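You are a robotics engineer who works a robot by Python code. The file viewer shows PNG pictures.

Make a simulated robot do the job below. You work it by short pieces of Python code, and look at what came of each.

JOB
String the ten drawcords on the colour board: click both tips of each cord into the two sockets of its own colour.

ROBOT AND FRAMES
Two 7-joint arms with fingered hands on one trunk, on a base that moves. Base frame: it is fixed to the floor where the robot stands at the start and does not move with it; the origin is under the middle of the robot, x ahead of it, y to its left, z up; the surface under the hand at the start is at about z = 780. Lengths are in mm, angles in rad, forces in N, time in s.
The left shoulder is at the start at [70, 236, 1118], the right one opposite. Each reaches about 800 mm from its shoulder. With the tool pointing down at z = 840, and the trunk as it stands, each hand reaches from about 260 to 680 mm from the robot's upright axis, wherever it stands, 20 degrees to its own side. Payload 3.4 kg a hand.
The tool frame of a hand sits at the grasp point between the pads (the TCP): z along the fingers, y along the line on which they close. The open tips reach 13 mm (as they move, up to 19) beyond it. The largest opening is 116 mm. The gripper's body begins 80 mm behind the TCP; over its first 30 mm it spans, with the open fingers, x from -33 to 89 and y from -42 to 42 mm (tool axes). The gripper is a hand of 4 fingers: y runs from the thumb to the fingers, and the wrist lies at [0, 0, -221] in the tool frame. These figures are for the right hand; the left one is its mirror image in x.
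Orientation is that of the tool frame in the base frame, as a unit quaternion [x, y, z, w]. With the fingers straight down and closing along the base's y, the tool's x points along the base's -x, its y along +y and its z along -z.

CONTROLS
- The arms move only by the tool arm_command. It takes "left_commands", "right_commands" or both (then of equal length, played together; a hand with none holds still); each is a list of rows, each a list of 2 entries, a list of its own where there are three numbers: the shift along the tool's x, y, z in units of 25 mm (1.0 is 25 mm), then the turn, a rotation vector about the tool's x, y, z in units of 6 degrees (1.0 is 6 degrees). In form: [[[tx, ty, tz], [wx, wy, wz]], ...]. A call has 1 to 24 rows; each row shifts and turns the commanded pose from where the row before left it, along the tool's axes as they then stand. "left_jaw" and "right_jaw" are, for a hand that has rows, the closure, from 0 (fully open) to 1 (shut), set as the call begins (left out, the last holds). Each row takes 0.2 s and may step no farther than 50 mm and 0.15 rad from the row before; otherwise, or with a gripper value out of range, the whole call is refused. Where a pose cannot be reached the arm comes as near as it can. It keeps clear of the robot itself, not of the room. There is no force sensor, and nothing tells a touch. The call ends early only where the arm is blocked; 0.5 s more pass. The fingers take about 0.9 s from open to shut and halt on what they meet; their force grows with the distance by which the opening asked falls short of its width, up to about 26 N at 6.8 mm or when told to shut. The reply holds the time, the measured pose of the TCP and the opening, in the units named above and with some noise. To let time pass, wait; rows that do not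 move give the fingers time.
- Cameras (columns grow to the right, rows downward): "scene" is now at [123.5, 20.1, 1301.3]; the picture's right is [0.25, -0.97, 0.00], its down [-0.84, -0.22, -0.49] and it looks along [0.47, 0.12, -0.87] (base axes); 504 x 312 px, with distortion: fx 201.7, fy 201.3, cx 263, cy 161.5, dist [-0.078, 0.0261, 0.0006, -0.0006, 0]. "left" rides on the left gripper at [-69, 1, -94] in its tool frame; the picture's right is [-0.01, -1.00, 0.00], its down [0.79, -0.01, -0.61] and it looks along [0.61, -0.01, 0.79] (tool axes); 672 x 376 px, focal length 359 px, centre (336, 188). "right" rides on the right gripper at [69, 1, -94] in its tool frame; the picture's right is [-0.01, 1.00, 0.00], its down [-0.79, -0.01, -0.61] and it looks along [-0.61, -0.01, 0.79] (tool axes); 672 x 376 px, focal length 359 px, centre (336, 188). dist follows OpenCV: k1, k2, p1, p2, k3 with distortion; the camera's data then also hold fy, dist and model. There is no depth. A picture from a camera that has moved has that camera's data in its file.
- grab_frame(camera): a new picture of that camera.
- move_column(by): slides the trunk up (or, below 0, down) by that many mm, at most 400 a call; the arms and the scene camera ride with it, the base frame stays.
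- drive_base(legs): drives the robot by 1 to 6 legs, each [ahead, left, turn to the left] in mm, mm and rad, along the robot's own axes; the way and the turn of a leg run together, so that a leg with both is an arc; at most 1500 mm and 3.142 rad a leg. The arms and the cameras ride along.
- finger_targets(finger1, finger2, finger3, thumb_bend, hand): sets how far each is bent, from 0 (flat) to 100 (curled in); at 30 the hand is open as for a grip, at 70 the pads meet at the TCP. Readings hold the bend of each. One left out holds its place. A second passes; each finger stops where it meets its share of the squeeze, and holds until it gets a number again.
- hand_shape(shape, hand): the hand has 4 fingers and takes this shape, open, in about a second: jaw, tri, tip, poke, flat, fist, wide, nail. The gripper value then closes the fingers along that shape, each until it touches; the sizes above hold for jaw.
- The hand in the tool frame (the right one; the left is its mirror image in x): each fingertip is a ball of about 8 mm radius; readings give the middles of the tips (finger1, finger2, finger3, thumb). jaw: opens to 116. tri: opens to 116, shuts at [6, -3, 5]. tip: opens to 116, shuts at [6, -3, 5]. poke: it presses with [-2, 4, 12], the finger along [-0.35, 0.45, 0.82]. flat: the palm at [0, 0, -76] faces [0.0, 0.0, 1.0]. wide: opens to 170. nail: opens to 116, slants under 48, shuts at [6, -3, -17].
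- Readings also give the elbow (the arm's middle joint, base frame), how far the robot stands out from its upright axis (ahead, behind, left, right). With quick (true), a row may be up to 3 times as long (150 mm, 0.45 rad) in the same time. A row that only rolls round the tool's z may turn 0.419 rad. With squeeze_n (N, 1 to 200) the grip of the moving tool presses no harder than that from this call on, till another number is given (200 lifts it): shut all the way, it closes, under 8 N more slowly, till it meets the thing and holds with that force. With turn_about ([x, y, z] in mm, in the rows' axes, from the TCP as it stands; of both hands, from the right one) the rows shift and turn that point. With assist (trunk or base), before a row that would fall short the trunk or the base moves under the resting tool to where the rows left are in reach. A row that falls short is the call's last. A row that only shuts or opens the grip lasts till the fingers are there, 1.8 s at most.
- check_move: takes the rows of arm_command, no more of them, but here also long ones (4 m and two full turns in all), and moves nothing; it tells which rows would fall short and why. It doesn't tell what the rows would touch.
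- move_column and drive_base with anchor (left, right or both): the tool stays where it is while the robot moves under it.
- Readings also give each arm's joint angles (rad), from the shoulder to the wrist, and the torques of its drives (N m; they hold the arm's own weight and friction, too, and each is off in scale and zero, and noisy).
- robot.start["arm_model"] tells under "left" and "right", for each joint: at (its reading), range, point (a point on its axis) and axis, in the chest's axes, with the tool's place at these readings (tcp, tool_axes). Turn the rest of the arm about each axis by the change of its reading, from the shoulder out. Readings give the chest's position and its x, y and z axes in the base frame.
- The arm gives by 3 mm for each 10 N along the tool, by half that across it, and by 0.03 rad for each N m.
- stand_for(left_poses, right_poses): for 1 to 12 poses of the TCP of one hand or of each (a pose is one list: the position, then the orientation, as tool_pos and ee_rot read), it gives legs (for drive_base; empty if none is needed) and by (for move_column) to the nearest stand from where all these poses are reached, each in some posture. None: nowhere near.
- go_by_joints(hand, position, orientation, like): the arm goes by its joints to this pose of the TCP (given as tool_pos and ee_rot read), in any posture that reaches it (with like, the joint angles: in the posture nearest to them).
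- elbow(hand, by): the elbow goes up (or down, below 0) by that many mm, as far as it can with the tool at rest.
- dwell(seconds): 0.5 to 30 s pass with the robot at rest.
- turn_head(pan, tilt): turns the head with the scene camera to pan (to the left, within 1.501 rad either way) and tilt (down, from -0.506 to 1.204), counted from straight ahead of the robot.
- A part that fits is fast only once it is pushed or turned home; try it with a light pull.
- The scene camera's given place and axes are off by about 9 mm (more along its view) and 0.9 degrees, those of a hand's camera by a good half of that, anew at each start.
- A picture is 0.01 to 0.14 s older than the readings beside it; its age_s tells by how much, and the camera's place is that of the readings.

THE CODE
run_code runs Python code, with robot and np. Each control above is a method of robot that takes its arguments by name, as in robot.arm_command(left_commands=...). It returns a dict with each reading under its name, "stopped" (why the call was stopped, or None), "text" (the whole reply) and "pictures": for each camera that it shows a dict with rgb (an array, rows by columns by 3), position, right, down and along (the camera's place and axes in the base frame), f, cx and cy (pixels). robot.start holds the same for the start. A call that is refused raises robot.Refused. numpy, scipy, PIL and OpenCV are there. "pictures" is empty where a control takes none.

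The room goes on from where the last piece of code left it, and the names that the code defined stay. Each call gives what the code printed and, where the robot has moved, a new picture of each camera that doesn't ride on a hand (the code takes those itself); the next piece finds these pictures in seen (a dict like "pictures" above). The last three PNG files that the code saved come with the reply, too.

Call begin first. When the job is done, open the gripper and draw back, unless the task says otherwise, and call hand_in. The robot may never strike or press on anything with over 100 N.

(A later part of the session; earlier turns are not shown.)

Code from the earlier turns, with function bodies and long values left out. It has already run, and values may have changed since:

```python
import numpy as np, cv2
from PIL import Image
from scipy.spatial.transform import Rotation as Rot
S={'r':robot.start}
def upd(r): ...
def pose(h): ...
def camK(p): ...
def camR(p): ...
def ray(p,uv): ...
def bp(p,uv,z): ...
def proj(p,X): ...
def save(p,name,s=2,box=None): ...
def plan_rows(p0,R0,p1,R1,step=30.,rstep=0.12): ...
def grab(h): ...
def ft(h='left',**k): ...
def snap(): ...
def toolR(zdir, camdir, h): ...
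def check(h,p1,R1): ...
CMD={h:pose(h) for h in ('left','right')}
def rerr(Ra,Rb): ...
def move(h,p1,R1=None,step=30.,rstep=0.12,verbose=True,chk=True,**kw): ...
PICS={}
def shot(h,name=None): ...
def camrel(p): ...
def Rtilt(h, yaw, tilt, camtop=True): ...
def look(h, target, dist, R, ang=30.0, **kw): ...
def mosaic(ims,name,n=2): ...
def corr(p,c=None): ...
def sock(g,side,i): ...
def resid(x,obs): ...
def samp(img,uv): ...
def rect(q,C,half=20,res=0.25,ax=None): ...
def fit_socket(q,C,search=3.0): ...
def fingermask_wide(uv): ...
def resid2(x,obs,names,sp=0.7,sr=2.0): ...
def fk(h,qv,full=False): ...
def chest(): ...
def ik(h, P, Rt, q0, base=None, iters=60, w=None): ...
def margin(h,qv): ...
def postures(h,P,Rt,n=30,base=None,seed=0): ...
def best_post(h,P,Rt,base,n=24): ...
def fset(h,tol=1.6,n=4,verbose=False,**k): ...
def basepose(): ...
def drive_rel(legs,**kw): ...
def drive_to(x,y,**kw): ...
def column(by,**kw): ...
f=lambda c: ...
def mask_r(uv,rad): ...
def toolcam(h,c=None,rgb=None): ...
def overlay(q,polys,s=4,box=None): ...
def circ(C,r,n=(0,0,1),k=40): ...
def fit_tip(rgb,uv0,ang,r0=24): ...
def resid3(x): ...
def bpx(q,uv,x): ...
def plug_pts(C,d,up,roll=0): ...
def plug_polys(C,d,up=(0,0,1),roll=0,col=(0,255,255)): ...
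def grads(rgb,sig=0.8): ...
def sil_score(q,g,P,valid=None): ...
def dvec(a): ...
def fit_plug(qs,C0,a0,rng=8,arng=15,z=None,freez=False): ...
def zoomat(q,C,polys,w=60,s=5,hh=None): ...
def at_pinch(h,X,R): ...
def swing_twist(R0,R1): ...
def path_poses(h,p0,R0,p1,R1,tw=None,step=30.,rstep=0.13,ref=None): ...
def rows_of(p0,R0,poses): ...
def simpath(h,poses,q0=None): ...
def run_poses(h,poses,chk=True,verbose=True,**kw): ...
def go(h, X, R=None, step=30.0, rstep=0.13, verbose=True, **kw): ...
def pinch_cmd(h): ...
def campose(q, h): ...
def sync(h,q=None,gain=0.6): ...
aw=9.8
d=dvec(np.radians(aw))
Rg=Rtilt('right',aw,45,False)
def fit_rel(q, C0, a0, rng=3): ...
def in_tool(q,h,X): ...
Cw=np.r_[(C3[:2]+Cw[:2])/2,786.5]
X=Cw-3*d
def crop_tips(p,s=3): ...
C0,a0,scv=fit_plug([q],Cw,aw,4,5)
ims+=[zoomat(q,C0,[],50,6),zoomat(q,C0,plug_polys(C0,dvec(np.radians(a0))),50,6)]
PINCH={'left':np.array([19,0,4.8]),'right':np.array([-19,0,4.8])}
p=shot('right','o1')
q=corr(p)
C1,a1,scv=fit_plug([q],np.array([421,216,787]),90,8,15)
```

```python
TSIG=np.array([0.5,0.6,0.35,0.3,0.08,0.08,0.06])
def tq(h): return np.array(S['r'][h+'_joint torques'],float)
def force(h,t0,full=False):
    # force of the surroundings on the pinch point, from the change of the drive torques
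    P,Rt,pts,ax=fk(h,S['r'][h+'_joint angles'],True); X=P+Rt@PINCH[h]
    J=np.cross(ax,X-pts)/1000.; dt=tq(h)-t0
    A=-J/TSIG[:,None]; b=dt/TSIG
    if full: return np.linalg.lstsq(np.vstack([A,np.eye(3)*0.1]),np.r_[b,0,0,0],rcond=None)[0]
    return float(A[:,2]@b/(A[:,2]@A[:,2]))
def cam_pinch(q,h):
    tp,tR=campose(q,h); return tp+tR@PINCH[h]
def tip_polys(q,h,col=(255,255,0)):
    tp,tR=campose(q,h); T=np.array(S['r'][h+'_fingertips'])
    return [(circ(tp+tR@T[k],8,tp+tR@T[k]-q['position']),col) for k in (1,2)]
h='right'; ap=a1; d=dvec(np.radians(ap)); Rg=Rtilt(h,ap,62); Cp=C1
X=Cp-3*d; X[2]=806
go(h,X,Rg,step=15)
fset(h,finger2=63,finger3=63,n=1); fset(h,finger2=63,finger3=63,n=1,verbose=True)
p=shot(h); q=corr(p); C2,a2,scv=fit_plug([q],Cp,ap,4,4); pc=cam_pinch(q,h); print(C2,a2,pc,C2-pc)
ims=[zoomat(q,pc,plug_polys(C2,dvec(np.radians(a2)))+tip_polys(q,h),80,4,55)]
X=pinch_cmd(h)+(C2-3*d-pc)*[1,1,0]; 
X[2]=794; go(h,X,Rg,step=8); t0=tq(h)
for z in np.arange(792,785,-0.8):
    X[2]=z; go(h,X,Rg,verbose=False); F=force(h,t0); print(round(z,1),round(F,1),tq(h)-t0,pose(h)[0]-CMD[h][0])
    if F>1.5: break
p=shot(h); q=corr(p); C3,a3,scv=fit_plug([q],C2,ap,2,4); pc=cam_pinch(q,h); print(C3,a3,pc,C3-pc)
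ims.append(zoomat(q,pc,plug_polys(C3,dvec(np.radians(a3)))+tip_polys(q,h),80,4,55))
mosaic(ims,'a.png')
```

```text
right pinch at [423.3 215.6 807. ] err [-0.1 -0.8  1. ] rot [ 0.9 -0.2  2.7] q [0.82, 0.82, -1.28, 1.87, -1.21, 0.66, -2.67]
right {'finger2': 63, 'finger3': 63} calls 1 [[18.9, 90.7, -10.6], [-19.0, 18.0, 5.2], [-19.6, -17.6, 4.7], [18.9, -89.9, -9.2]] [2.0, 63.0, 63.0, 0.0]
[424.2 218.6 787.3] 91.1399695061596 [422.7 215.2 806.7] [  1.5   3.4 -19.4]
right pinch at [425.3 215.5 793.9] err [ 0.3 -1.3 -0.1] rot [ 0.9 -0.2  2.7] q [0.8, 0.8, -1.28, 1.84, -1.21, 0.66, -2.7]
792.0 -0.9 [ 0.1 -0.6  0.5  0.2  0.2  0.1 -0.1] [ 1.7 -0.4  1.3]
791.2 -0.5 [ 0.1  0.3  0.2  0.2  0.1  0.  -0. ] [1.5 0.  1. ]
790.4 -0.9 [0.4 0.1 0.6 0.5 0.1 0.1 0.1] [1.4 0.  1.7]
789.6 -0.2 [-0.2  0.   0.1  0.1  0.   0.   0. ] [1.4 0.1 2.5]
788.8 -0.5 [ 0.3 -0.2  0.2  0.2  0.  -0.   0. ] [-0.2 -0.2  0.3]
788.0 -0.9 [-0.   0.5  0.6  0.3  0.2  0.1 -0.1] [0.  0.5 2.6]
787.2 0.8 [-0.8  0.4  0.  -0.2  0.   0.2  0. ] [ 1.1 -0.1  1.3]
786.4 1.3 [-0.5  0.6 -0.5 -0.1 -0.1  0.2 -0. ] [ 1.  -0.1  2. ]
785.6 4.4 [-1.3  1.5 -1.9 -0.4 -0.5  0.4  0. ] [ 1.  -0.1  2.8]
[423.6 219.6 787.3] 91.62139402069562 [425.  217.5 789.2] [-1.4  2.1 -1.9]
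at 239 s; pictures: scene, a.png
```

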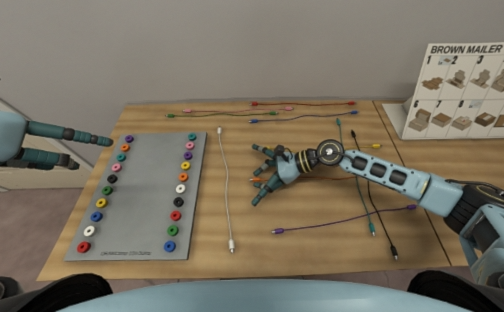

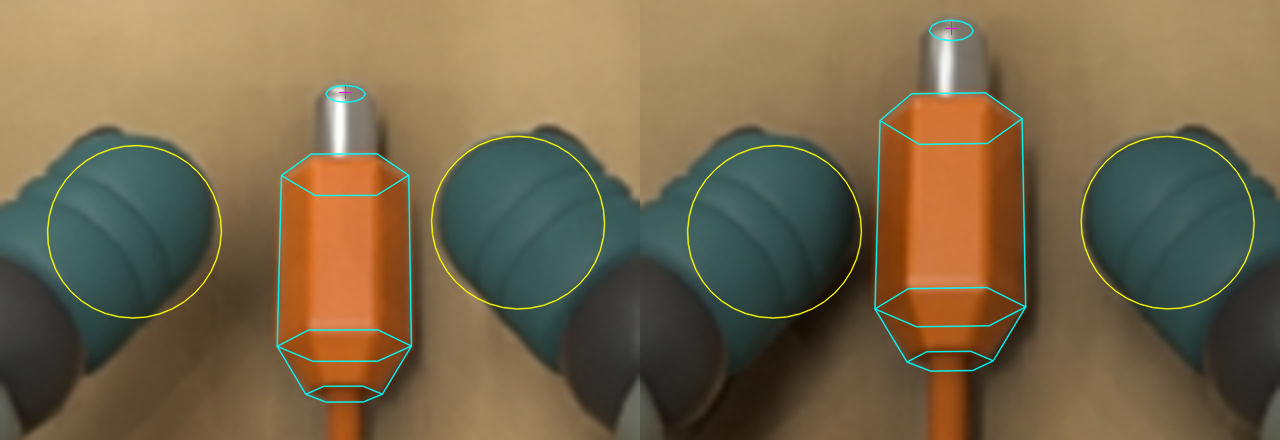

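```python
X=X+[-1.8,-0.9,0]; X[2]=788.5; go(h,X,Rg,verbose=False); X[2]=787.5; go(h,X,Rg,verbose=False); print(force(h,t0))
def crop_b(p,s=3,w=70):
    u=329 if p['hand']=='right' else 343
    return cv2.resize(p['rgb'][160:275,u-w:u+w],None,fx=s,fy=s,interpolation=cv2.INTER_CUBIC)
ims=[crop_b(shot(h))]
for b in (65,67,69,72):
    ft(h,finger2=b,finger3=b); print(force(h,t0)); ims.append(crop_b(shot(h,'o_b%d'%b)))
go(h,X+[0,0,16],Rg,step=8); p=shot(h,'o2'); ims.append(crop_b(p)); print(S['r'][h+'_fingertips'])
mosaic(ims,'a.png',3)
```

```text
-0.08124548689609506
{'finger2': 65, 'finger3': 65} [[18.9, 90.7, -10.6], [-19.7, 12.5, 4.7], [-18.8, -20.8, 3.7], [18.9, -89.9, -9.2]] [2.0, 67.0, 62.0, 0.0] 165.6
0.024489053190845194
{'finger2': 67, 'finger3': 67} [[18.9, 90.7, -10.6], [-19.7, 12.5, 4.7], [-19.1, -12.4, 3.7], [18.9, -89.9, -9.2]] [2.0, 67.0, 67.0, 0.0] 165.6
0.4720971925318504
{'finger2': 69, 'finger3': 69} [[18.9, 90.7, -10.6], [-19.3, 13.9, 5.6], [-18.6, -11.5, 4.5], [18.9, -89.9, -9.2]] [2.0, 66.0, 67.0, 0.0] 165.6
2.0196372810445937
{'finger2': 72, 'finger3': 72} [[18.9, 90.7, -10.6], [-18.7, 13.1, 4.1], [-18.5, -11.3, 3.9], [18.9, -89.9, -9.2]] [2.0, 67.0, 68.0, 0.0] 165.6
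2.897138229726619
right pinch at [425.5 217.9 804.6] err [2.3 2.  1.1] rot [-1.  -0.7  0.7] q [0.82, 0.82, -1.28, 1.86, -1.22, 0.66, -2.67]
[[18.9, 90.7, -10.6], [-19.3, 6.3, 1.7], [-19.8, -5.9, 3.5], [18.9, -89.9, -9.2]]
at 247 s; pictures: scene, a.png
```

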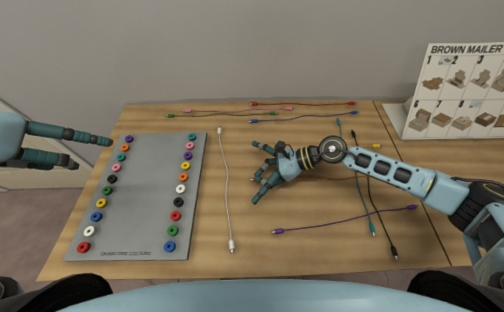

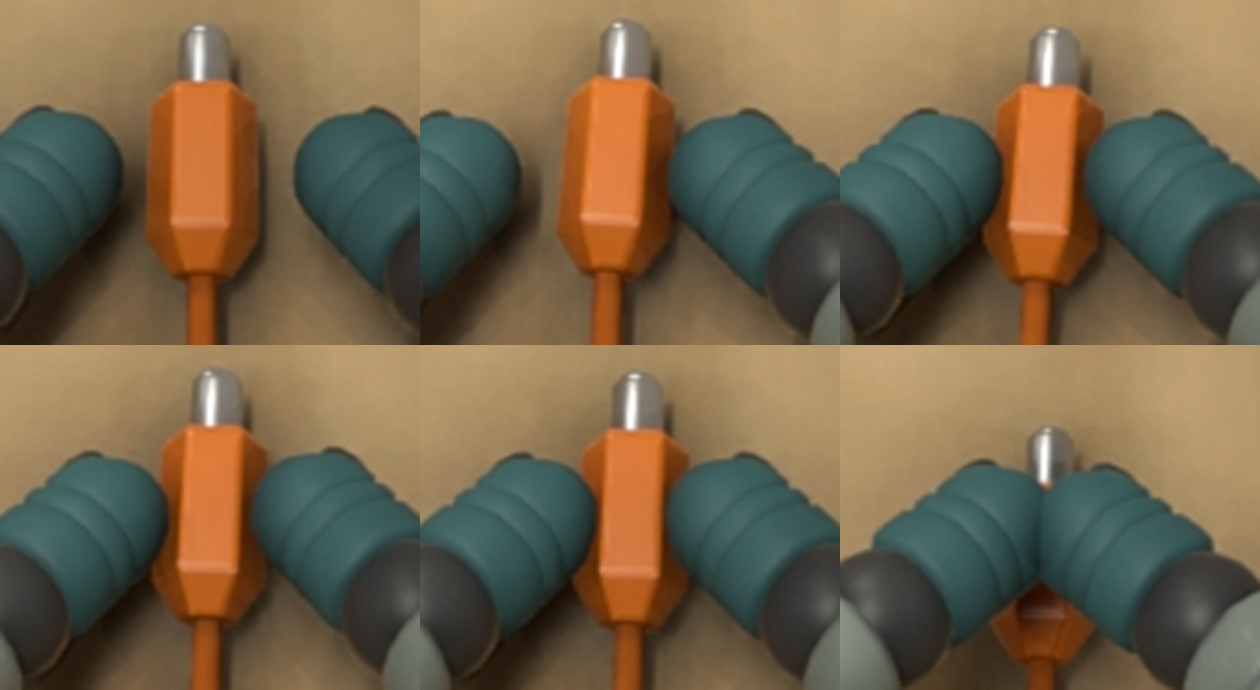

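```python
def tips_uv(p):
    h=p['hand']; q=toolcam(h); T=p['tips']; out=[]
    for k in (1,2):
        uv0=proj(q,T[k])[0]; out.append(fit_tip(p['rgb'],uv0,-35 if uv0[0]<336 else -145,20))
    return np.array(out)
def approach(h,Cp,ap,tilt=62,s=-3,bend=63,roll=0,zf=1.5,show=True):
    d=dvec(np.radians(ap)); Rg=Rot.from_rotvec(d*np.radians(roll)).as_matrix()@Rtilt(h,ap,tilt)
    X=Cp+s*d; X[2]=806
    go(h,X,Rg,step=15,verbose=False)
    fset(h,finger2=bend,finger3=bend,n=1); fset(h,finger2=bend,finger3=bend,n=1)
    p=shot(h); q=corr(p); sync(h,q,0.7); C2,a2,scv=fit_plug([q],Cp,ap,6,10); pc=cam_pinch(q,h)
    d=dvec(np.radians(a2)); Rg=Rot.from_rotvec(d*np.radians(roll)).as_matrix()@Rtilt(h,a2,tilt)
    X=pinch_cmd(h)+(C2+s*d-pc)*[1,1,0]; X[2]=795+abs(np.sin(np.radians(roll)))*18; go(h,X,Rg,step=6,verbose=False)
    p=shot(h); q=corr(p); C3,a3,scv=fit_plug([q],C2,a2,2,4); pc=cam_pinch(q,h)
    X=X+(C3+s*d-pc)*[1,1,0]; X[2]-=1; go(h,X,Rg,verbose=False); t0=tq(h)
    for i in range(14):
        X[2]-=0.8; go(h,X,Rg,verbose=False); F=force(h,t0)
        if F>zf: break
    p=shot(h); q=corr(p); C4,a4,scv=fit_plug([q],C3,a3,2,4); pc=cam_pinch(q,h)
    print('touch at',round(X[2],1),'F',round(F,1),'plug',C4,round(a4,1),'plug-pinch',C4-pc)
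    return X,Rg,t0,C4,a4,p
fset(h,finger2=62,finger3=62)
X,Rg,t0,Cp,ap,p=approach(h,C3,91.5,s=-1)
ims=[crop_b(p)]
for b in (66,67):
    ft(h,finger2=b,finger3=b); print(force(h,t0)); ims.append(crop_b(shot(h)))
for dz in (4,10):
    go(h,X+[0,0,dz],Rg,step=8,verbose=False); ims.append(crop_b(shot(h))); print(S['r'][h+'_fingertips'][1:3],force(h,t0))
upd(robot.dwell(seconds=2)); ims.append(crop_b(shot(h))); print(S['r'][h+'_fingertips'][1:3])
mosaic(ims,'a.png',3)
```

```text
touch at 786.8 F 4.7 plug [425.1 216.5 787.3] 89.8 plug-pinch [ 1.1  1.3 -1.9]
{'finger2': 66, 'finger3': 66} [[18.9, 90.7, -10.6], [-19.2, 13.9, 4.2], [-18.8, -17.7, 3.4], [18.9, -89.7, -8.1]] [2.0, 66.0, 65.0, 0.0] 165.6
3.9999991158668693
{'finger2': 67, 'finger3': 67} [[18.9, 90.7, -10.6], [-18.8, 11.1, 2.9], [-18.6, -12.7, 3.2], [19.3, -90.8, -10.3]] [2.0, 67.0, 66.0, 0.0] 165.6
3.9004887159203503
[[-19.2, 12.7, 6.8], [-19.2, -11.7, 4.5]] -0.3433970056012467
[[-18.0, 10.5, 4.6], [-19.8, -10.2, 4.0]] -0.330763092379857
[[-18.4, 12.5, 4.9], [-18.9, -13.2, 4.1]]
at 262 s; pictures: scene, a.png
```

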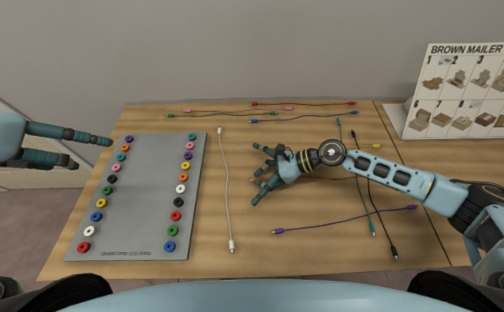

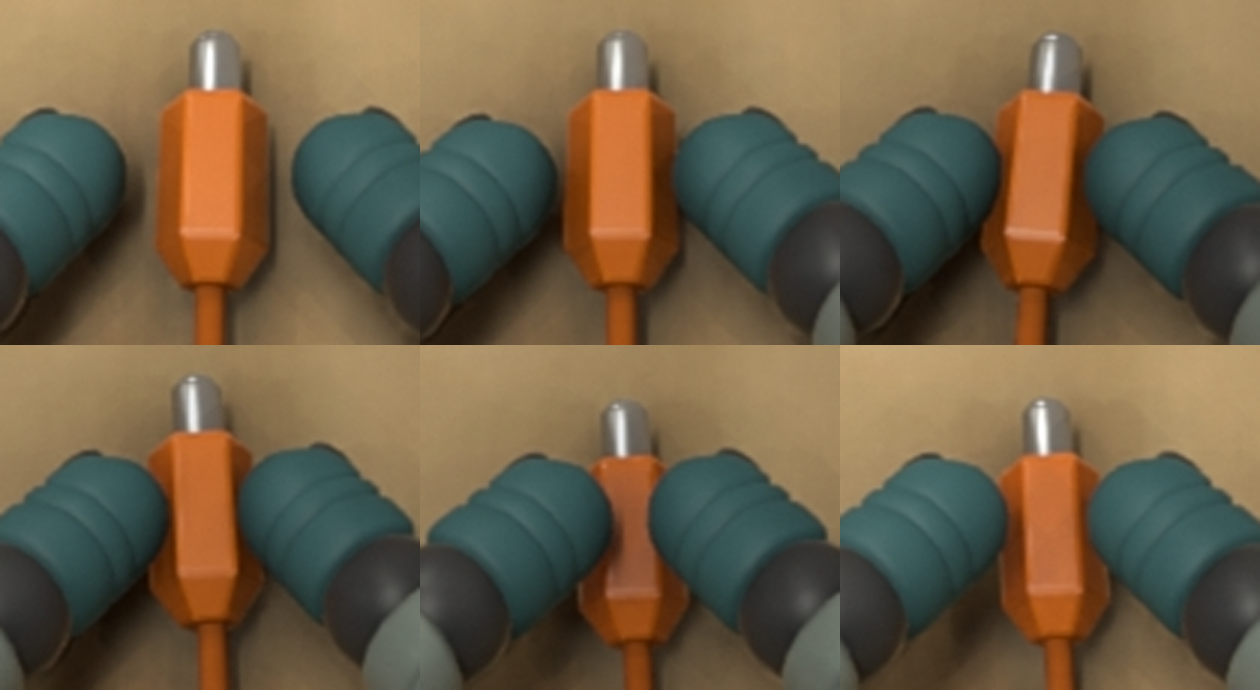

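```python
fset('right',finger2=62,finger3=62)
fset('left',finger2=15,finger3=15,finger1=15,thumb_bend=15)
Rl=Rtilt('left',-90,45,False)
print(S['r']['left_joint angles'],pinch_cmd('left'))
for m,qv,el in postures('left',at_pinch('left',[425,290,840],Rl),Rl,20)[:6]: print(round(m,2),np.round(qv,2).tolist(),el)
go('left',[430,400,960],Rtilt('left',-60,30))
go('left',[425,330,900],Rl)
go('left',[425,290,838],Rl)
p=shot('left'); save(p,'a.png',2)
```

```text
[0.944, 2.26, -0.49, 2.47, -1.045, 1.271, -1.117] [ 318.4  550.9 1037. ]
0.51 [0.66, 1.06, -0.94, 2.01, -1.41, 1.02, 0.64] [ 195.9  663.9 1004.9]
0.51 [1.38, 1.14, -1.76, 2.01, -1.11, 0.73, 0.52] [ 225.1  672.8 1083.6]
0.5 [1.62, 1.1, -2.04, 2.01, -0.97, 0.64, 0.44] [ 235.6  668.6 1110.4]
0.5 [0.42, 0.93, -0.64, 2.01, 1.6, -1.18, -2.49] [181.7 646.  964.3]
0.5 [0.51, 0.99, -0.76, 2.01, 1.66, -1.11, -2.49] [187.8 655.1 982. ]
0.25 [0.14, 0.33, -0.1, 2.01, -1.98, 1.76, 0.54] [152.2 522.5 862.8]
left pinch at [432.4 403.1 959.3] err [ 2.3  3.1 -0.7] rot [-0.5 -6.4  0.8] q [0.64, 1.12, -0.36, 2.26, -1.58, 1.52, -1.71]
left pinch at [427.5 332.  900.2] err [2.5 2.1 0.2] rot [ 3.1 -8.6  5.1] q [0.41, 1.04, -0.45, 2.06, -1.39, 1.3, 0.65]
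left pinch at [426.9 293.1 838.9] err [1.9 3.1 0.8] rot [-0.8 -3.2 -0.2] q [0.37, 0.9, -0.58, 2.0, -1.57, 1.22, 0.64]
at 276 s; pictures: scene, a.png
```

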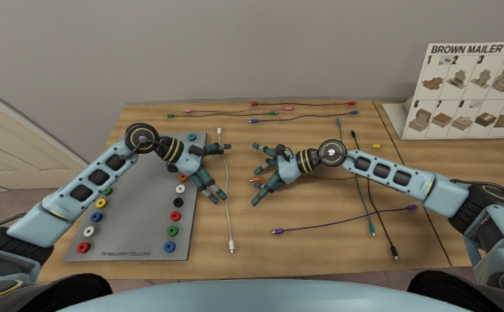

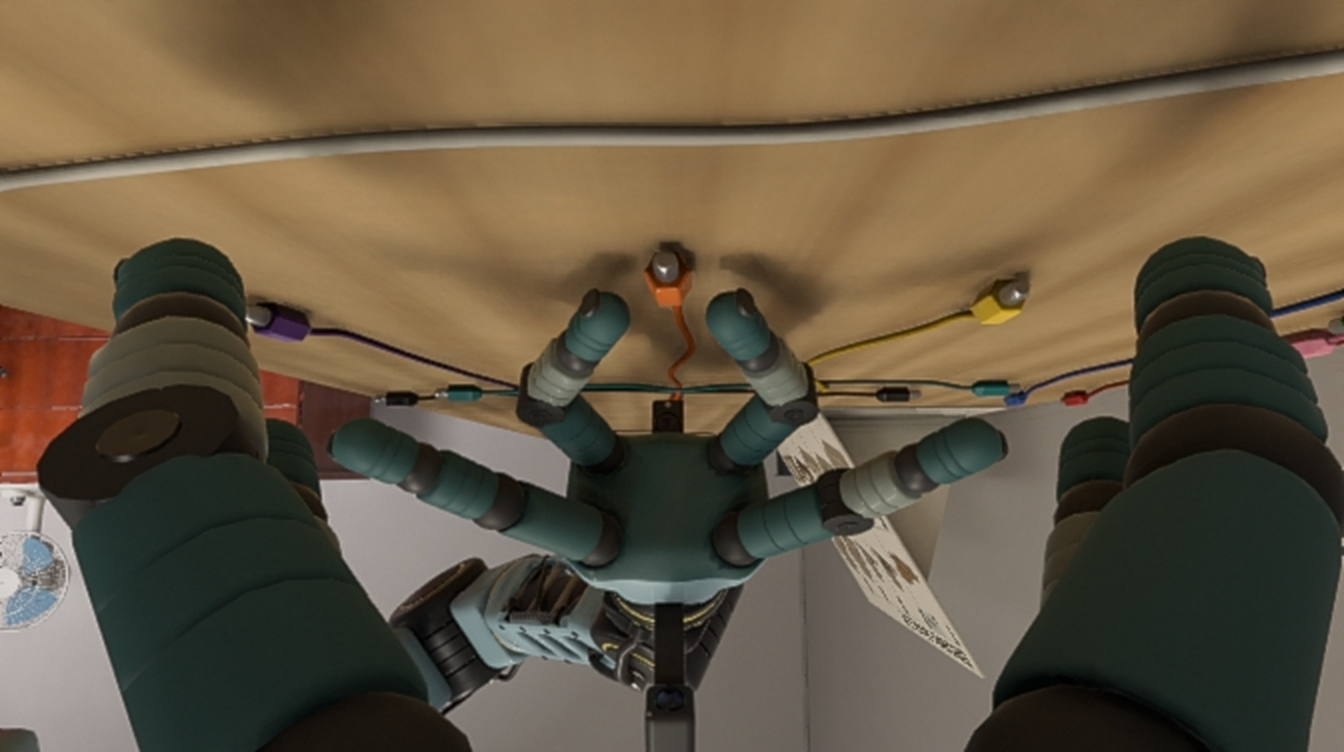

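```python
go('left',[425,272,808],Rl,step=12)
def obs(C,s=8,w=28,hh=20):
    p=shot('left'); q=corr(p); return zoomat(q,C,[],w+12,s-2,hh+4)[::-1,::-1]
X,Rg,t0,Cp,ap,p=approach(h,Cp,90,s=-1)
ims=[obs(Cp+[0,0,3])]
for b in (65,67,69):
    ft(h,finger2=b,finger3=b); print(force(h,t0)); ims.append(obs(Cp+[0,0,3]))
for dz in (2,4):
    go(h,X+[0,0,dz],Rg,step=8,verbose=False); ims.append(obs(Cp+[0,0,3])); print(S['r'][h+'_fingertips'][1:3],force(h,t0))
mosaic(ims,'a.png',3)
```

```text
left pinch at [428.3 273.8 808.5] err [3.3 1.8 0.4] rot [-0.8 -3.2 -0.2] q [0.36, 0.83, -0.64, 1.95, -1.65, 1.18, 0.62]
touch at 786.0 F 4.3 plug [422.8 218.5 787.3] 93.5 plug-pinch [-1.2  0.6 -2.5]
{'finger2': 65, 'finger3': 65} [[18.9, 90.7, -10.6], [-18.1, 19.2, 3.0], [-18.4, -13.8, 4.7], [19.3, -90.8, -10.3]] [2.0, 63.0, 66.0, 0.0] 165.6
4.085202466589503
{'finger2': 67, 'finger3': 67} [[18.9, 90.7, -10.6], [-19.6, 12.5, 4.5], [-19.6, -13.0, 5.3], [19.3, -90.8, -10.3]] [2.0, 67.0, 67.0, 0.0] 165.6
4.569490598286949
{'finger2': 69, 'finger3': 69} [[18.9, 90.7, -10.6], [-19.2, 11.7, 5.9], [-18.4, -11.1, 5.8], [19.3, -90.8, -10.3]] [2.0, 66.0, 67.0, 0.0] 165.6
5.523540420779659
[[-19.2, 11.7, 5.9], [-18.5, -12.2, 6.1]] 2.3569407946032035
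[[-19.2, 11.7, 5.9], [-18.5, -12.2, 6.1]] -0.45531393821249116
at 291 s; pictures: scene, a.png
```

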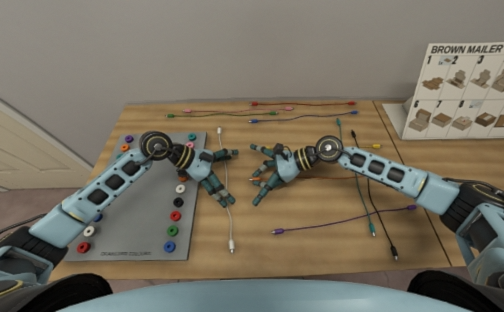

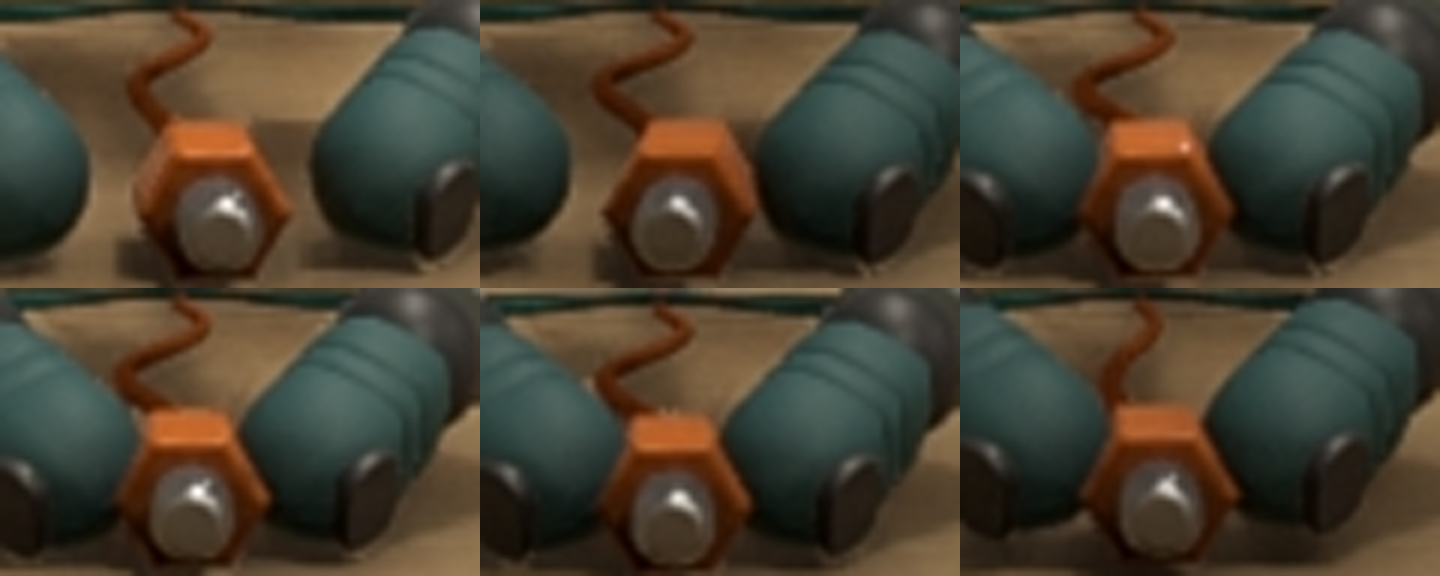

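```python
ims=[]
for dz in (5,6,7,9,12):
    go(h,X+[0,0,dz],Rg,step=8,verbose=False); ims.append(obs(Cp+[0,0,7])); print(S['r']['clock'],S['r'][h+'_fingertips'][1:3],force(h,t0))
upd(robot.dwell(seconds=2)); ims.append(obs(Cp+[0,0,7]))
mosaic(ims,'a.png',3)
```

```text
291.8 [[-19.0, 11.2, 4.8], [-18.3, -11.1, 5.2]] -1.140008016842975
292.0 [[-19.0, 11.2, 4.8], [-18.9, -10.3, 4.9]] -0.4313484024202605
292.6 [[-19.0, 11.2, 4.8], [-18.9, -10.3, 4.9]] -0.8638574955579346
293.2 [[-18.3, 11.3, 3.8], [-18.9, -10.3, 4.9]] -0.7192358186219409
293.7 [[-18.3, 11.3, 3.8], [-18.9, -10.3, 4.9]] -0.6324432282997031
at 296 s; pictures: scene, a.png
```

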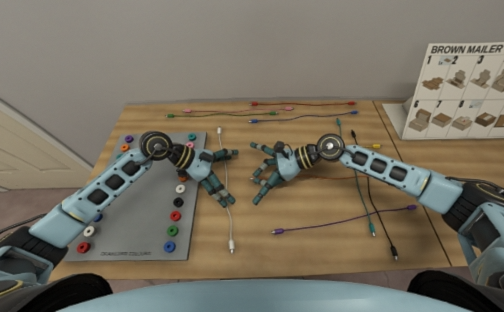

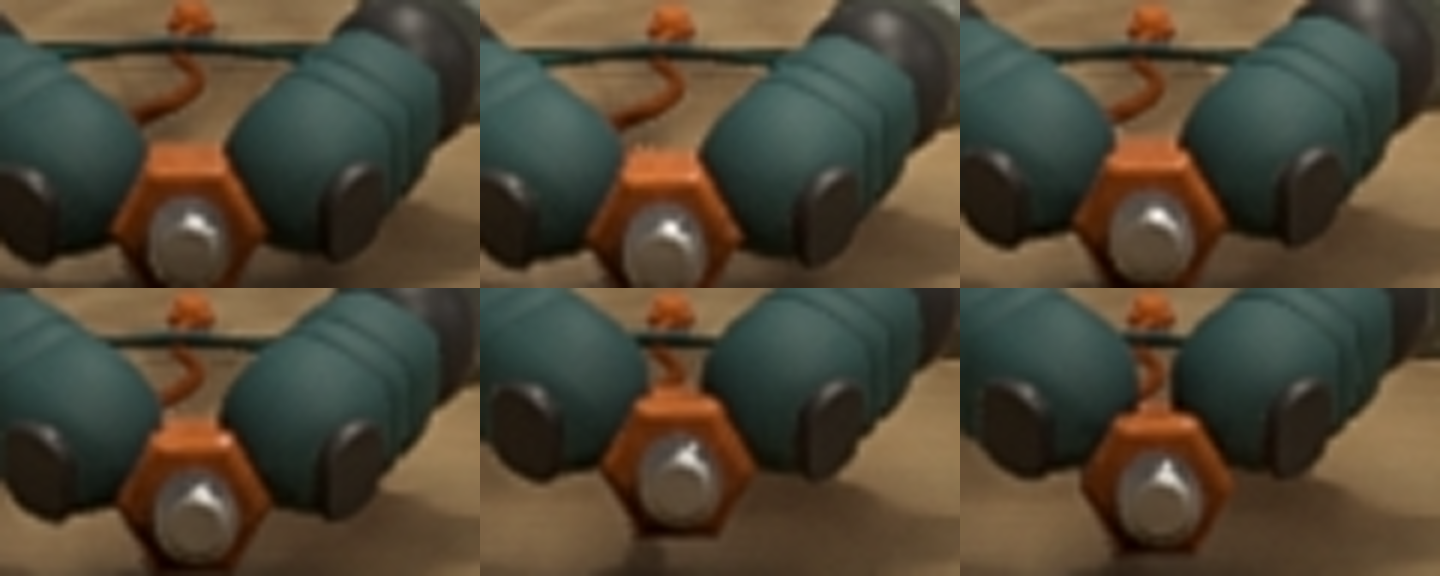

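```python
go(h,X+[0,0,6],Rg,step=8,verbose=False)
fset(h,finger2=60,finger3=60)
go(h,X+[0,0,40],Rg,step=15,verbose=False)
go('left',[425,330,830],Rl,step=15)
p=shot('left'); ql=corr(p); tp,tR=pose('right')
polys=[]
for x in (-33,-45,-55,-65): polys.append((np.array([tp+tR@[x,y,-110] for y in (-20,20)]),(255,255,0)))
Image.fromarray(overlay(ql,polys,5,(230,100,450,260))[::-1,::-1]).save('b.png')
p=shot(h); q=corr(p); Cp,ap,scv=fit_plug([q],Cp,90,8,15); print(Cp,ap,scv)
PINCH={'left':np.array([19,0,-19.]),'right':np.array([-19,0,-19.])}
go(h,[Cp[0],Cp[1]-10,900],Rtilt(h,ap,30))
upd(robot.hand_shape(shape='jaw',hand=h)); upd(robot.hand_shape(shape='nail',hand=h))
def jaw(h,width=None,val=None,**kw):
    v=val if val is not None else 1-width/116.
    r=upd(robot.arm_command(**{h+'_commands':[[[0,0,0],[0,0,0]]],h+'_jaw':float(v)},**kw)); return r
r=jaw(h,26); print(r[h+'_fingertips'],r[h+'_gripper_width'])
go(h,[Cp[0],Cp[1]-5,850],Rtilt(h,ap,0,False))
p=shot(h); q=corr(p); C2,a2,scv=fit_plug([q],Cp,ap,4,6); print(C2,a2,scv)
Image.fromarray(overlay(q,plug_polys(C2,dvec(np.radians(a2))),2)).save('a.png')
```

```text
left pinch at [427.1 330.1 829.9] err [ 2.1  0.1 -0.1] rot [-0.  -3.9  1.6] q [0.3, 0.99, -0.51, 1.97, -1.47, 1.21, 0.52]
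[424.6 217.5 787.3] 93.02800454525469 3.875299897531006
right pinch at [426.9 208.3 901.5] err [2.2 0.8 1.5] rot [-1.  -1.3  1. ] q [1.39, 0.6, -1.46, 1.94, -1.55, 1.13, -1.9]
[[18.6, 20.5, -17.2], [-18.8, 20.8, -17.8], [-19.0, -20.8, -17.9], [18.5, -20.5, -17.8]] 25.2
right pinch at [427.5 212.9 851.6] err [2.9 0.4 1.6] rot [-0.   0.  -1.9] q [1.46, 0.35, -1.63, 1.78, -1.7, 1.49, 1.38]
[425.5 217.  787.3] 92.6884409069427 3.448479746916844
at 312 s; pictures: scene, b.png, a.png
```

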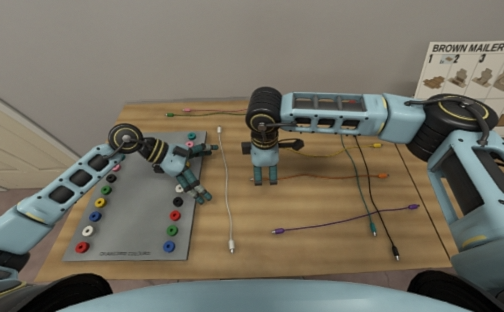

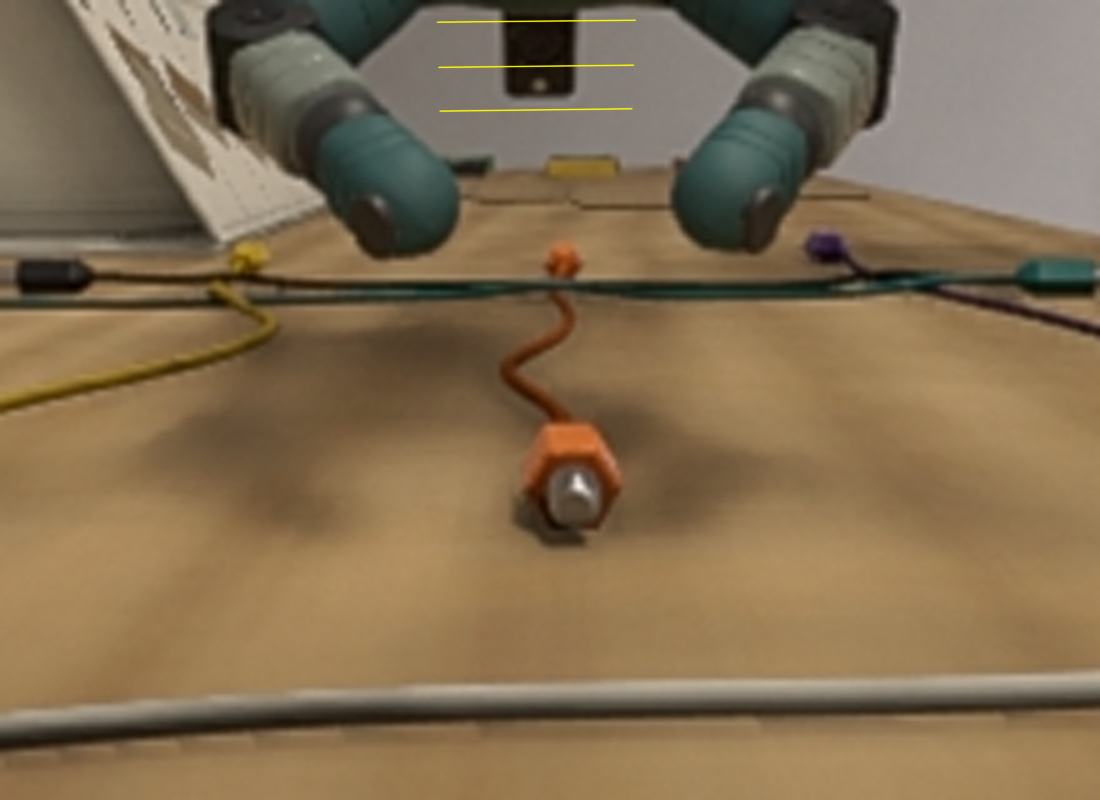

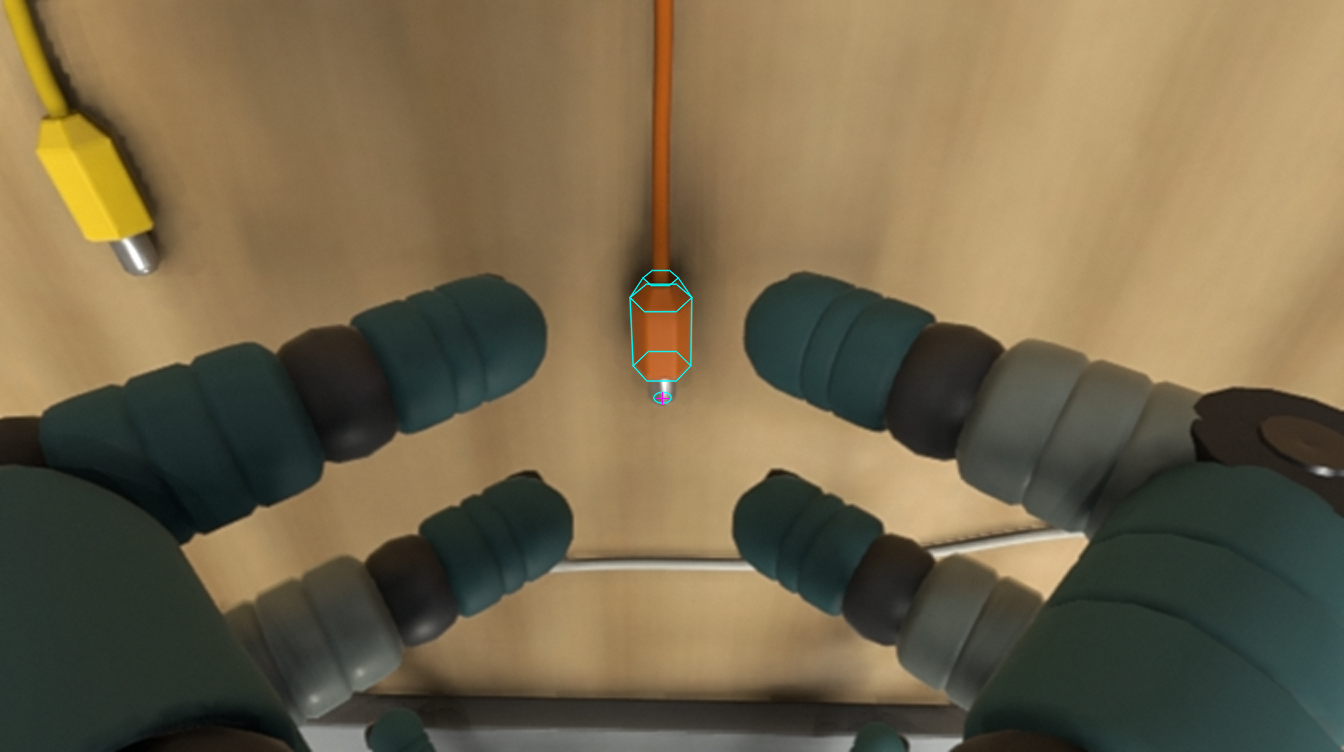

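```python
go('left',[425,285,810],Rl,step=15)
sync(h,q,0.7); ap=a2; d=dvec(np.radians(ap)); Rg=Rtilt(h,ap,0,False); Cp=C2
X=Cp-5*d; X[2]=800; go(h,X,Rg,step=15)
p=shot(h); q=corr(p); C3,a3,scv=fit_plug([q],Cp,ap,3,4); pc=cam_pinch(q,h); print(C3,a3,C3-pc)
X=X+(C3-5*d-pc)*[1,1,0]; X[2]=794; go(h,X,Rg,verbose=False); t0=tq(h)
for i in range(14):
    X[2]-=0.8; go(h,X,Rg,verbose=False); F=force(h,t0); print(round(X[2],1),round(F,1),end='; ')
    if F>2.5: break
ims=[obs(Cp+[0,0,3])]; im2=[crop_b(shot(h))]
def crop_n(p,s=3,w=70):
    u=329 if p['hand']=='right' else 343
    return cv2.resize(p['rgb'][165:300,u-w:u+w],None,fx=s,fy=s,interpolation=cv2.INTER_CUBIC)
im2=[crop_n(shot(h))]
r=jaw(h,val=1.0,squeeze_n=5); print(r[h+'_fingertips'],r[h+'_gripper_width'],force(h,t0))
ims.append(obs(Cp+[0,0,3])); im2.append(crop_n(shot(h)))
for dz in (8,16):
    r=go(h,X+[0,0,dz],Rg,step=8,verbose=False); ims.append(obs(Cp+[0,0,dz])); print(r[h+'_fingertips'])
im2.append(crop_n(shot(h)))
upd(robot.dwell(seconds=3)); ims.append(obs(Cp+[0,0,dz]))
upd(robot.dwell(seconds=5)); ims.append(obs(Cp+[0,0,dz]))
mosaic(ims,'a.png',3); mosaic(im2,'b.png',3)
```

```text
left pinch at [428.6 291.6 819.9] err [3.7 6.9 9.9] rot [11.3 -5.2  2.2] q [0.37, 0.82, -0.66, 1.93, -1.66, 1.17, 0.61]
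right pinch at [426.9 211.2 801.5] err [ 1.3 -0.9  1.5] rot [-0.  0.  4.] q [1.37, 0.34, -1.7, 1.71, -1.79, 1.4, 1.35]
[425.1 217.  787.3] 93.79994518028852 [ -1.7   5.3 -15.8]
793.2 -0.0; 792.4 -0.2; 791.6 0.1; 790.8 0.2; 790.0 2.3; 789.2 3.9; [[19.0, 13.0, -18.1], [-18.5, 13.2, -18.1], [-19.0, -13.7, -18.5], [19.7, -12.6, -18.1]] 10.6 3.5531086925341717
[[18.8, 6.8, -18.1], [-18.9, 9.3, -18.2], [-18.5, -9.9, -19.3], [18.7, -5.8, -17.6]]
[[20.0, 6.6, -16.7], [-19.3, 6.7, -20.8], [-18.6, -8.0, -20.0], [18.8, -4.6, -16.5]]
at 330 s; pictures: scene, a.png, b.png
```

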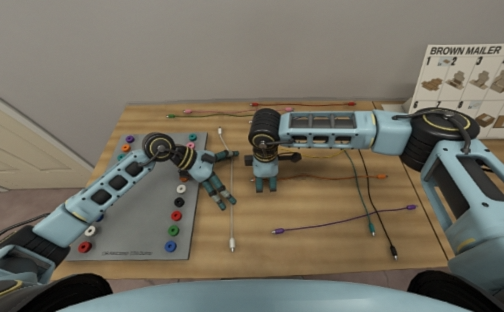

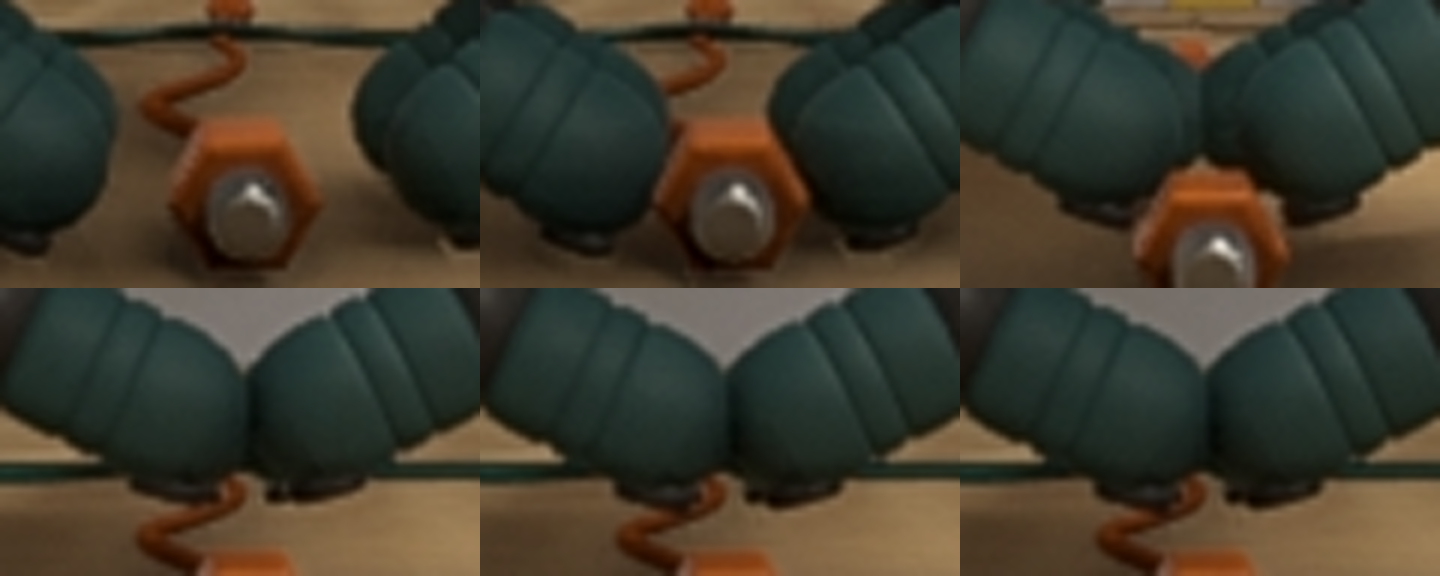

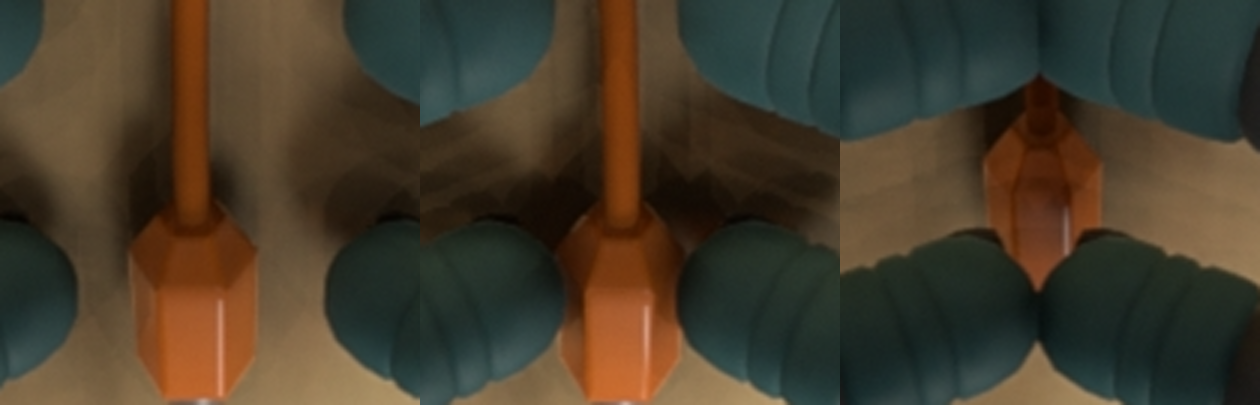

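```python
print('left torques resting',tq('left')); tl=tq('left')
PINCH={'left':np.array([19,0,4.8]),'right':np.array([-19,0,4.8])}
xl=pinch_cmd('left'); print(xl)
go('left',xl+[0,10,26],step=15); print('force there was',-force('left',tl))
go(h,pinch_cmd(h)+[0,0,80],verbose=False)
jaw(h,val=0.4,squeeze_n=200); upd(robot.hand_shape(shape='tip',hand=h))
fset(h,finger1=2,thumb_bend=2,finger2=60,finger3=60)
go(h,[425,200,870],Rtilt(h,92,50)); go(h,[425,205,830],Rtilt(h,92,66))
go('left',[425,285,816],step=15)
p=shot('left'); ql=corr(p); 
# block outline from the scene camera and the left camera
ps=shot('scene'); save(ps,'b.png',6,(220,120,380,230))
Image.fromarray(overlay(ql,[],2)[::-1,::-1]).save('a.png')
```

```text
left torques resting [-0.5  3.4 -4.1 -0.8 -1.3  0.6 -0.2]
[425.  268.2 793.2]
left pinch at [428.4 280.3 819.2] err [3.4 2.1 0.1] rot [ 1.8 -4.7  3.5] q [0.37, 0.86, -0.63, 1.97, -1.62, 1.18, 0.63]
force there was 16.26742406560775
right pinch at [425.7 198.7 869.5] err [ 0.7 -1.3 -0.5] rot [-1.   0.9 -0.1] q [1.1, 0.85, -1.32, 2.01, -1.4, 0.85, -2.25]
right pinch at [426.  204.5 831.2] err [ 0.9 -0.5  1.2] rot [ 2.9 -1.9 -0.8] q [0.78, 0.86, -1.2, 1.88, -1.09, 0.71, -2.78]
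left pinch at [428.  286.1 817.8] err [3.  1.1 1.8] rot [-0.  -3.9  1.6] q [0.36, 0.87, -0.62, 1.96, -1.61, 1.18, 0.61]
at 346 s; pictures: scene, b.png, a.png
```

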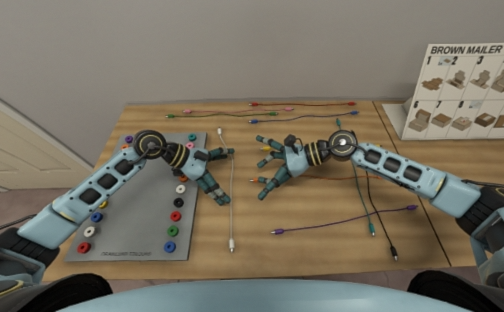

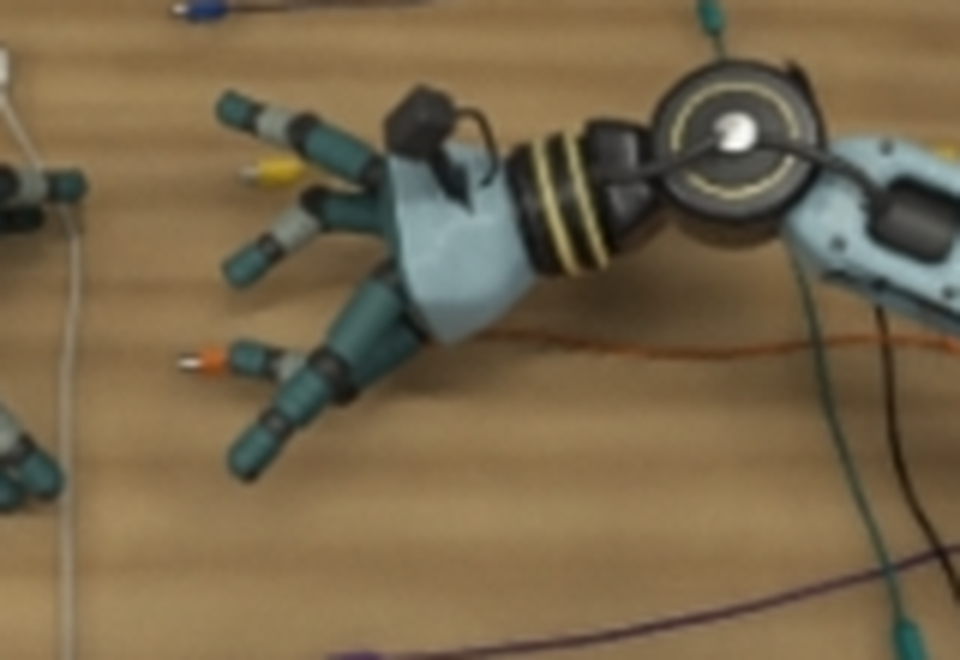

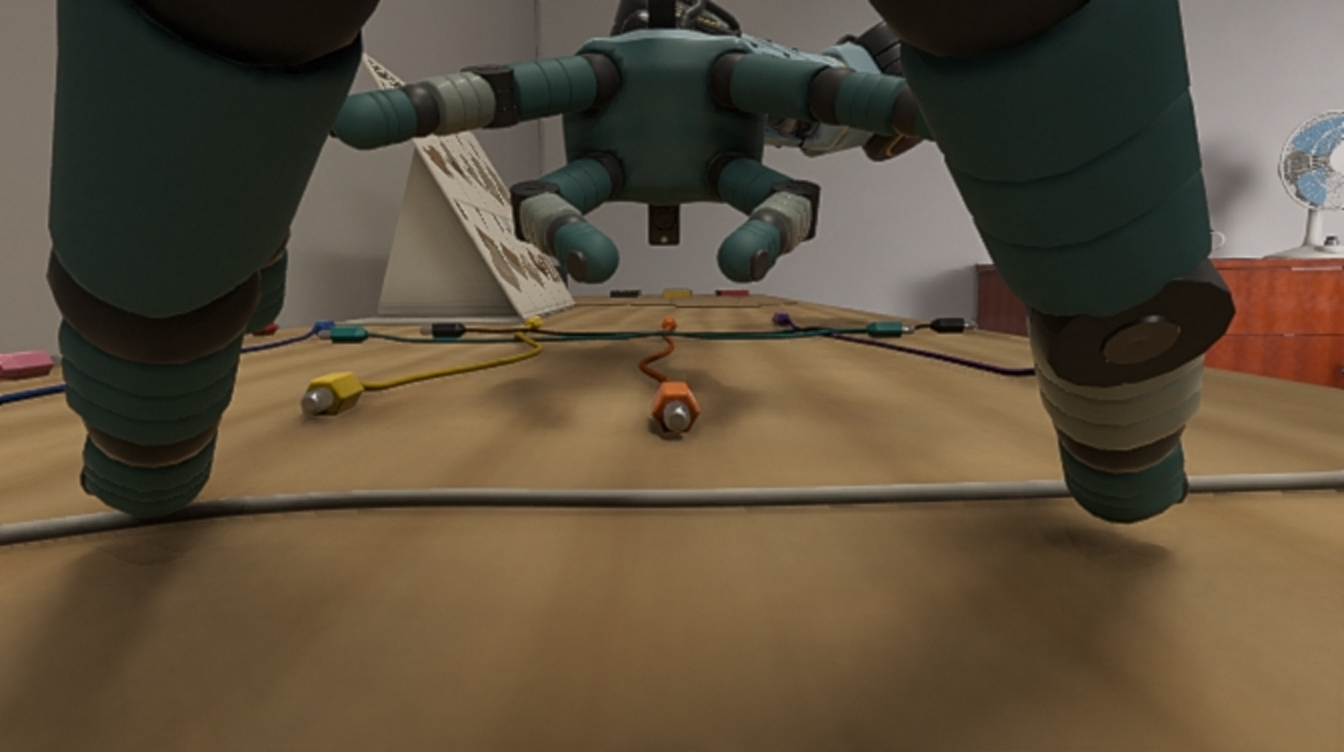

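```python
tp,tR=pose('right')
for yy in (100,80,60):
    o,dd=ray(ql,(672-664/2,376-245/2)); Xb=o+dd*(yy-o[1])/dd[1]; print('block',Xb,tR.T@(Xb-tp))
X,Rg,t0,Cp,ap,p=approach(h,Cp,93,tilt=68,s=-4,zf=3)
ims=[obs(Cp+[0,0,3])]
upd(robot.arm_command(right_commands=[[[0,0,0],[0,0,0]]],squeeze_n=2))
for b in (66,72,72):
    ft(h,finger2=b,finger3=b); print(force(h,t0))
ims.append(obs(Cp+[0,0,3])); im2=[crop_b(shot(h))]
go(h,X+[0,0,4],Rg,step=8,verbose=False);r=go(h,X+[0,0,14],Rg,step=8,verbose=False); ims.append(obs(Cp+[0,0,10])); print(r['clock'],r[h+'_fingertips'][1:3]); im2.append(crop_b(shot(h)))
for dt in (2,4,6):
    r=upd(robot.dwell(seconds=dt)); ims.append(obs(Cp+[0,0,10])); print(r['clock'],r[h+'_fingertips'][1:3])
im2.append(crop_b(shot(h)))
mosaic(ims,'a.png',3); mosaic(im2,'b.png',3)
```

```text
block [430.1 100.  837.2] [-55.7   0.6 -93.3]
block [430.5  80.  838.1] [ -63.     0.3 -111.9]
block [430.9  60.  839. ] [ -70.4    0.1 -130.6]
touch at 785.2 F 5.9 plug [423.9 217.1 787.3] 92.6 plug-pinch [-0.7  5.5 -1.3]
{'finger2': 66, 'finger3': 66} [[18.4, 90.2, -9.9], [-19.7, 18.2, 5.7], [-19.1, -18.3, 5.1], [18.4, -92.7, -11.2]] [2.0, 63.0, 63.0, 0.0] 167.3
5.716813667984056
{'finger2': 72, 'finger3': 72} [[18.4, 90.2, -9.9], [-19.7, 18.2, 5.7], [-19.1, -18.3, 5.1], [18.4, -92.7, -11.2]] [2.0, 63.0, 63.0, 0.0] 167.3
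5.356590035715998
{'finger2': 72, 'finger3': 72} [[18.4, 90.2, -9.9], [-19.7, 18.2, 5.7], [-19.1, -18.3, 5.1], [18.4, -92.7, -11.2]] [2.0, 63.0, 63.0, 0.0] 167.2
6.063917713591551
361.3 [[-19.5, 16.9, 4.9], [-19.2, -17.3, 5.1]]
363.3 [[-19.5, 16.9, 4.9], [-19.2, -17.3, 5.1]]
367.3 [[-19.5, 16.9, 4.9], [-19.2, -17.3, 5.1]]
373.3 [[-19.5, 16.9, 4.9], [-19.2, -17.3, 5.1]]
at 373 s; pictures: scene, a.png, b.png
```

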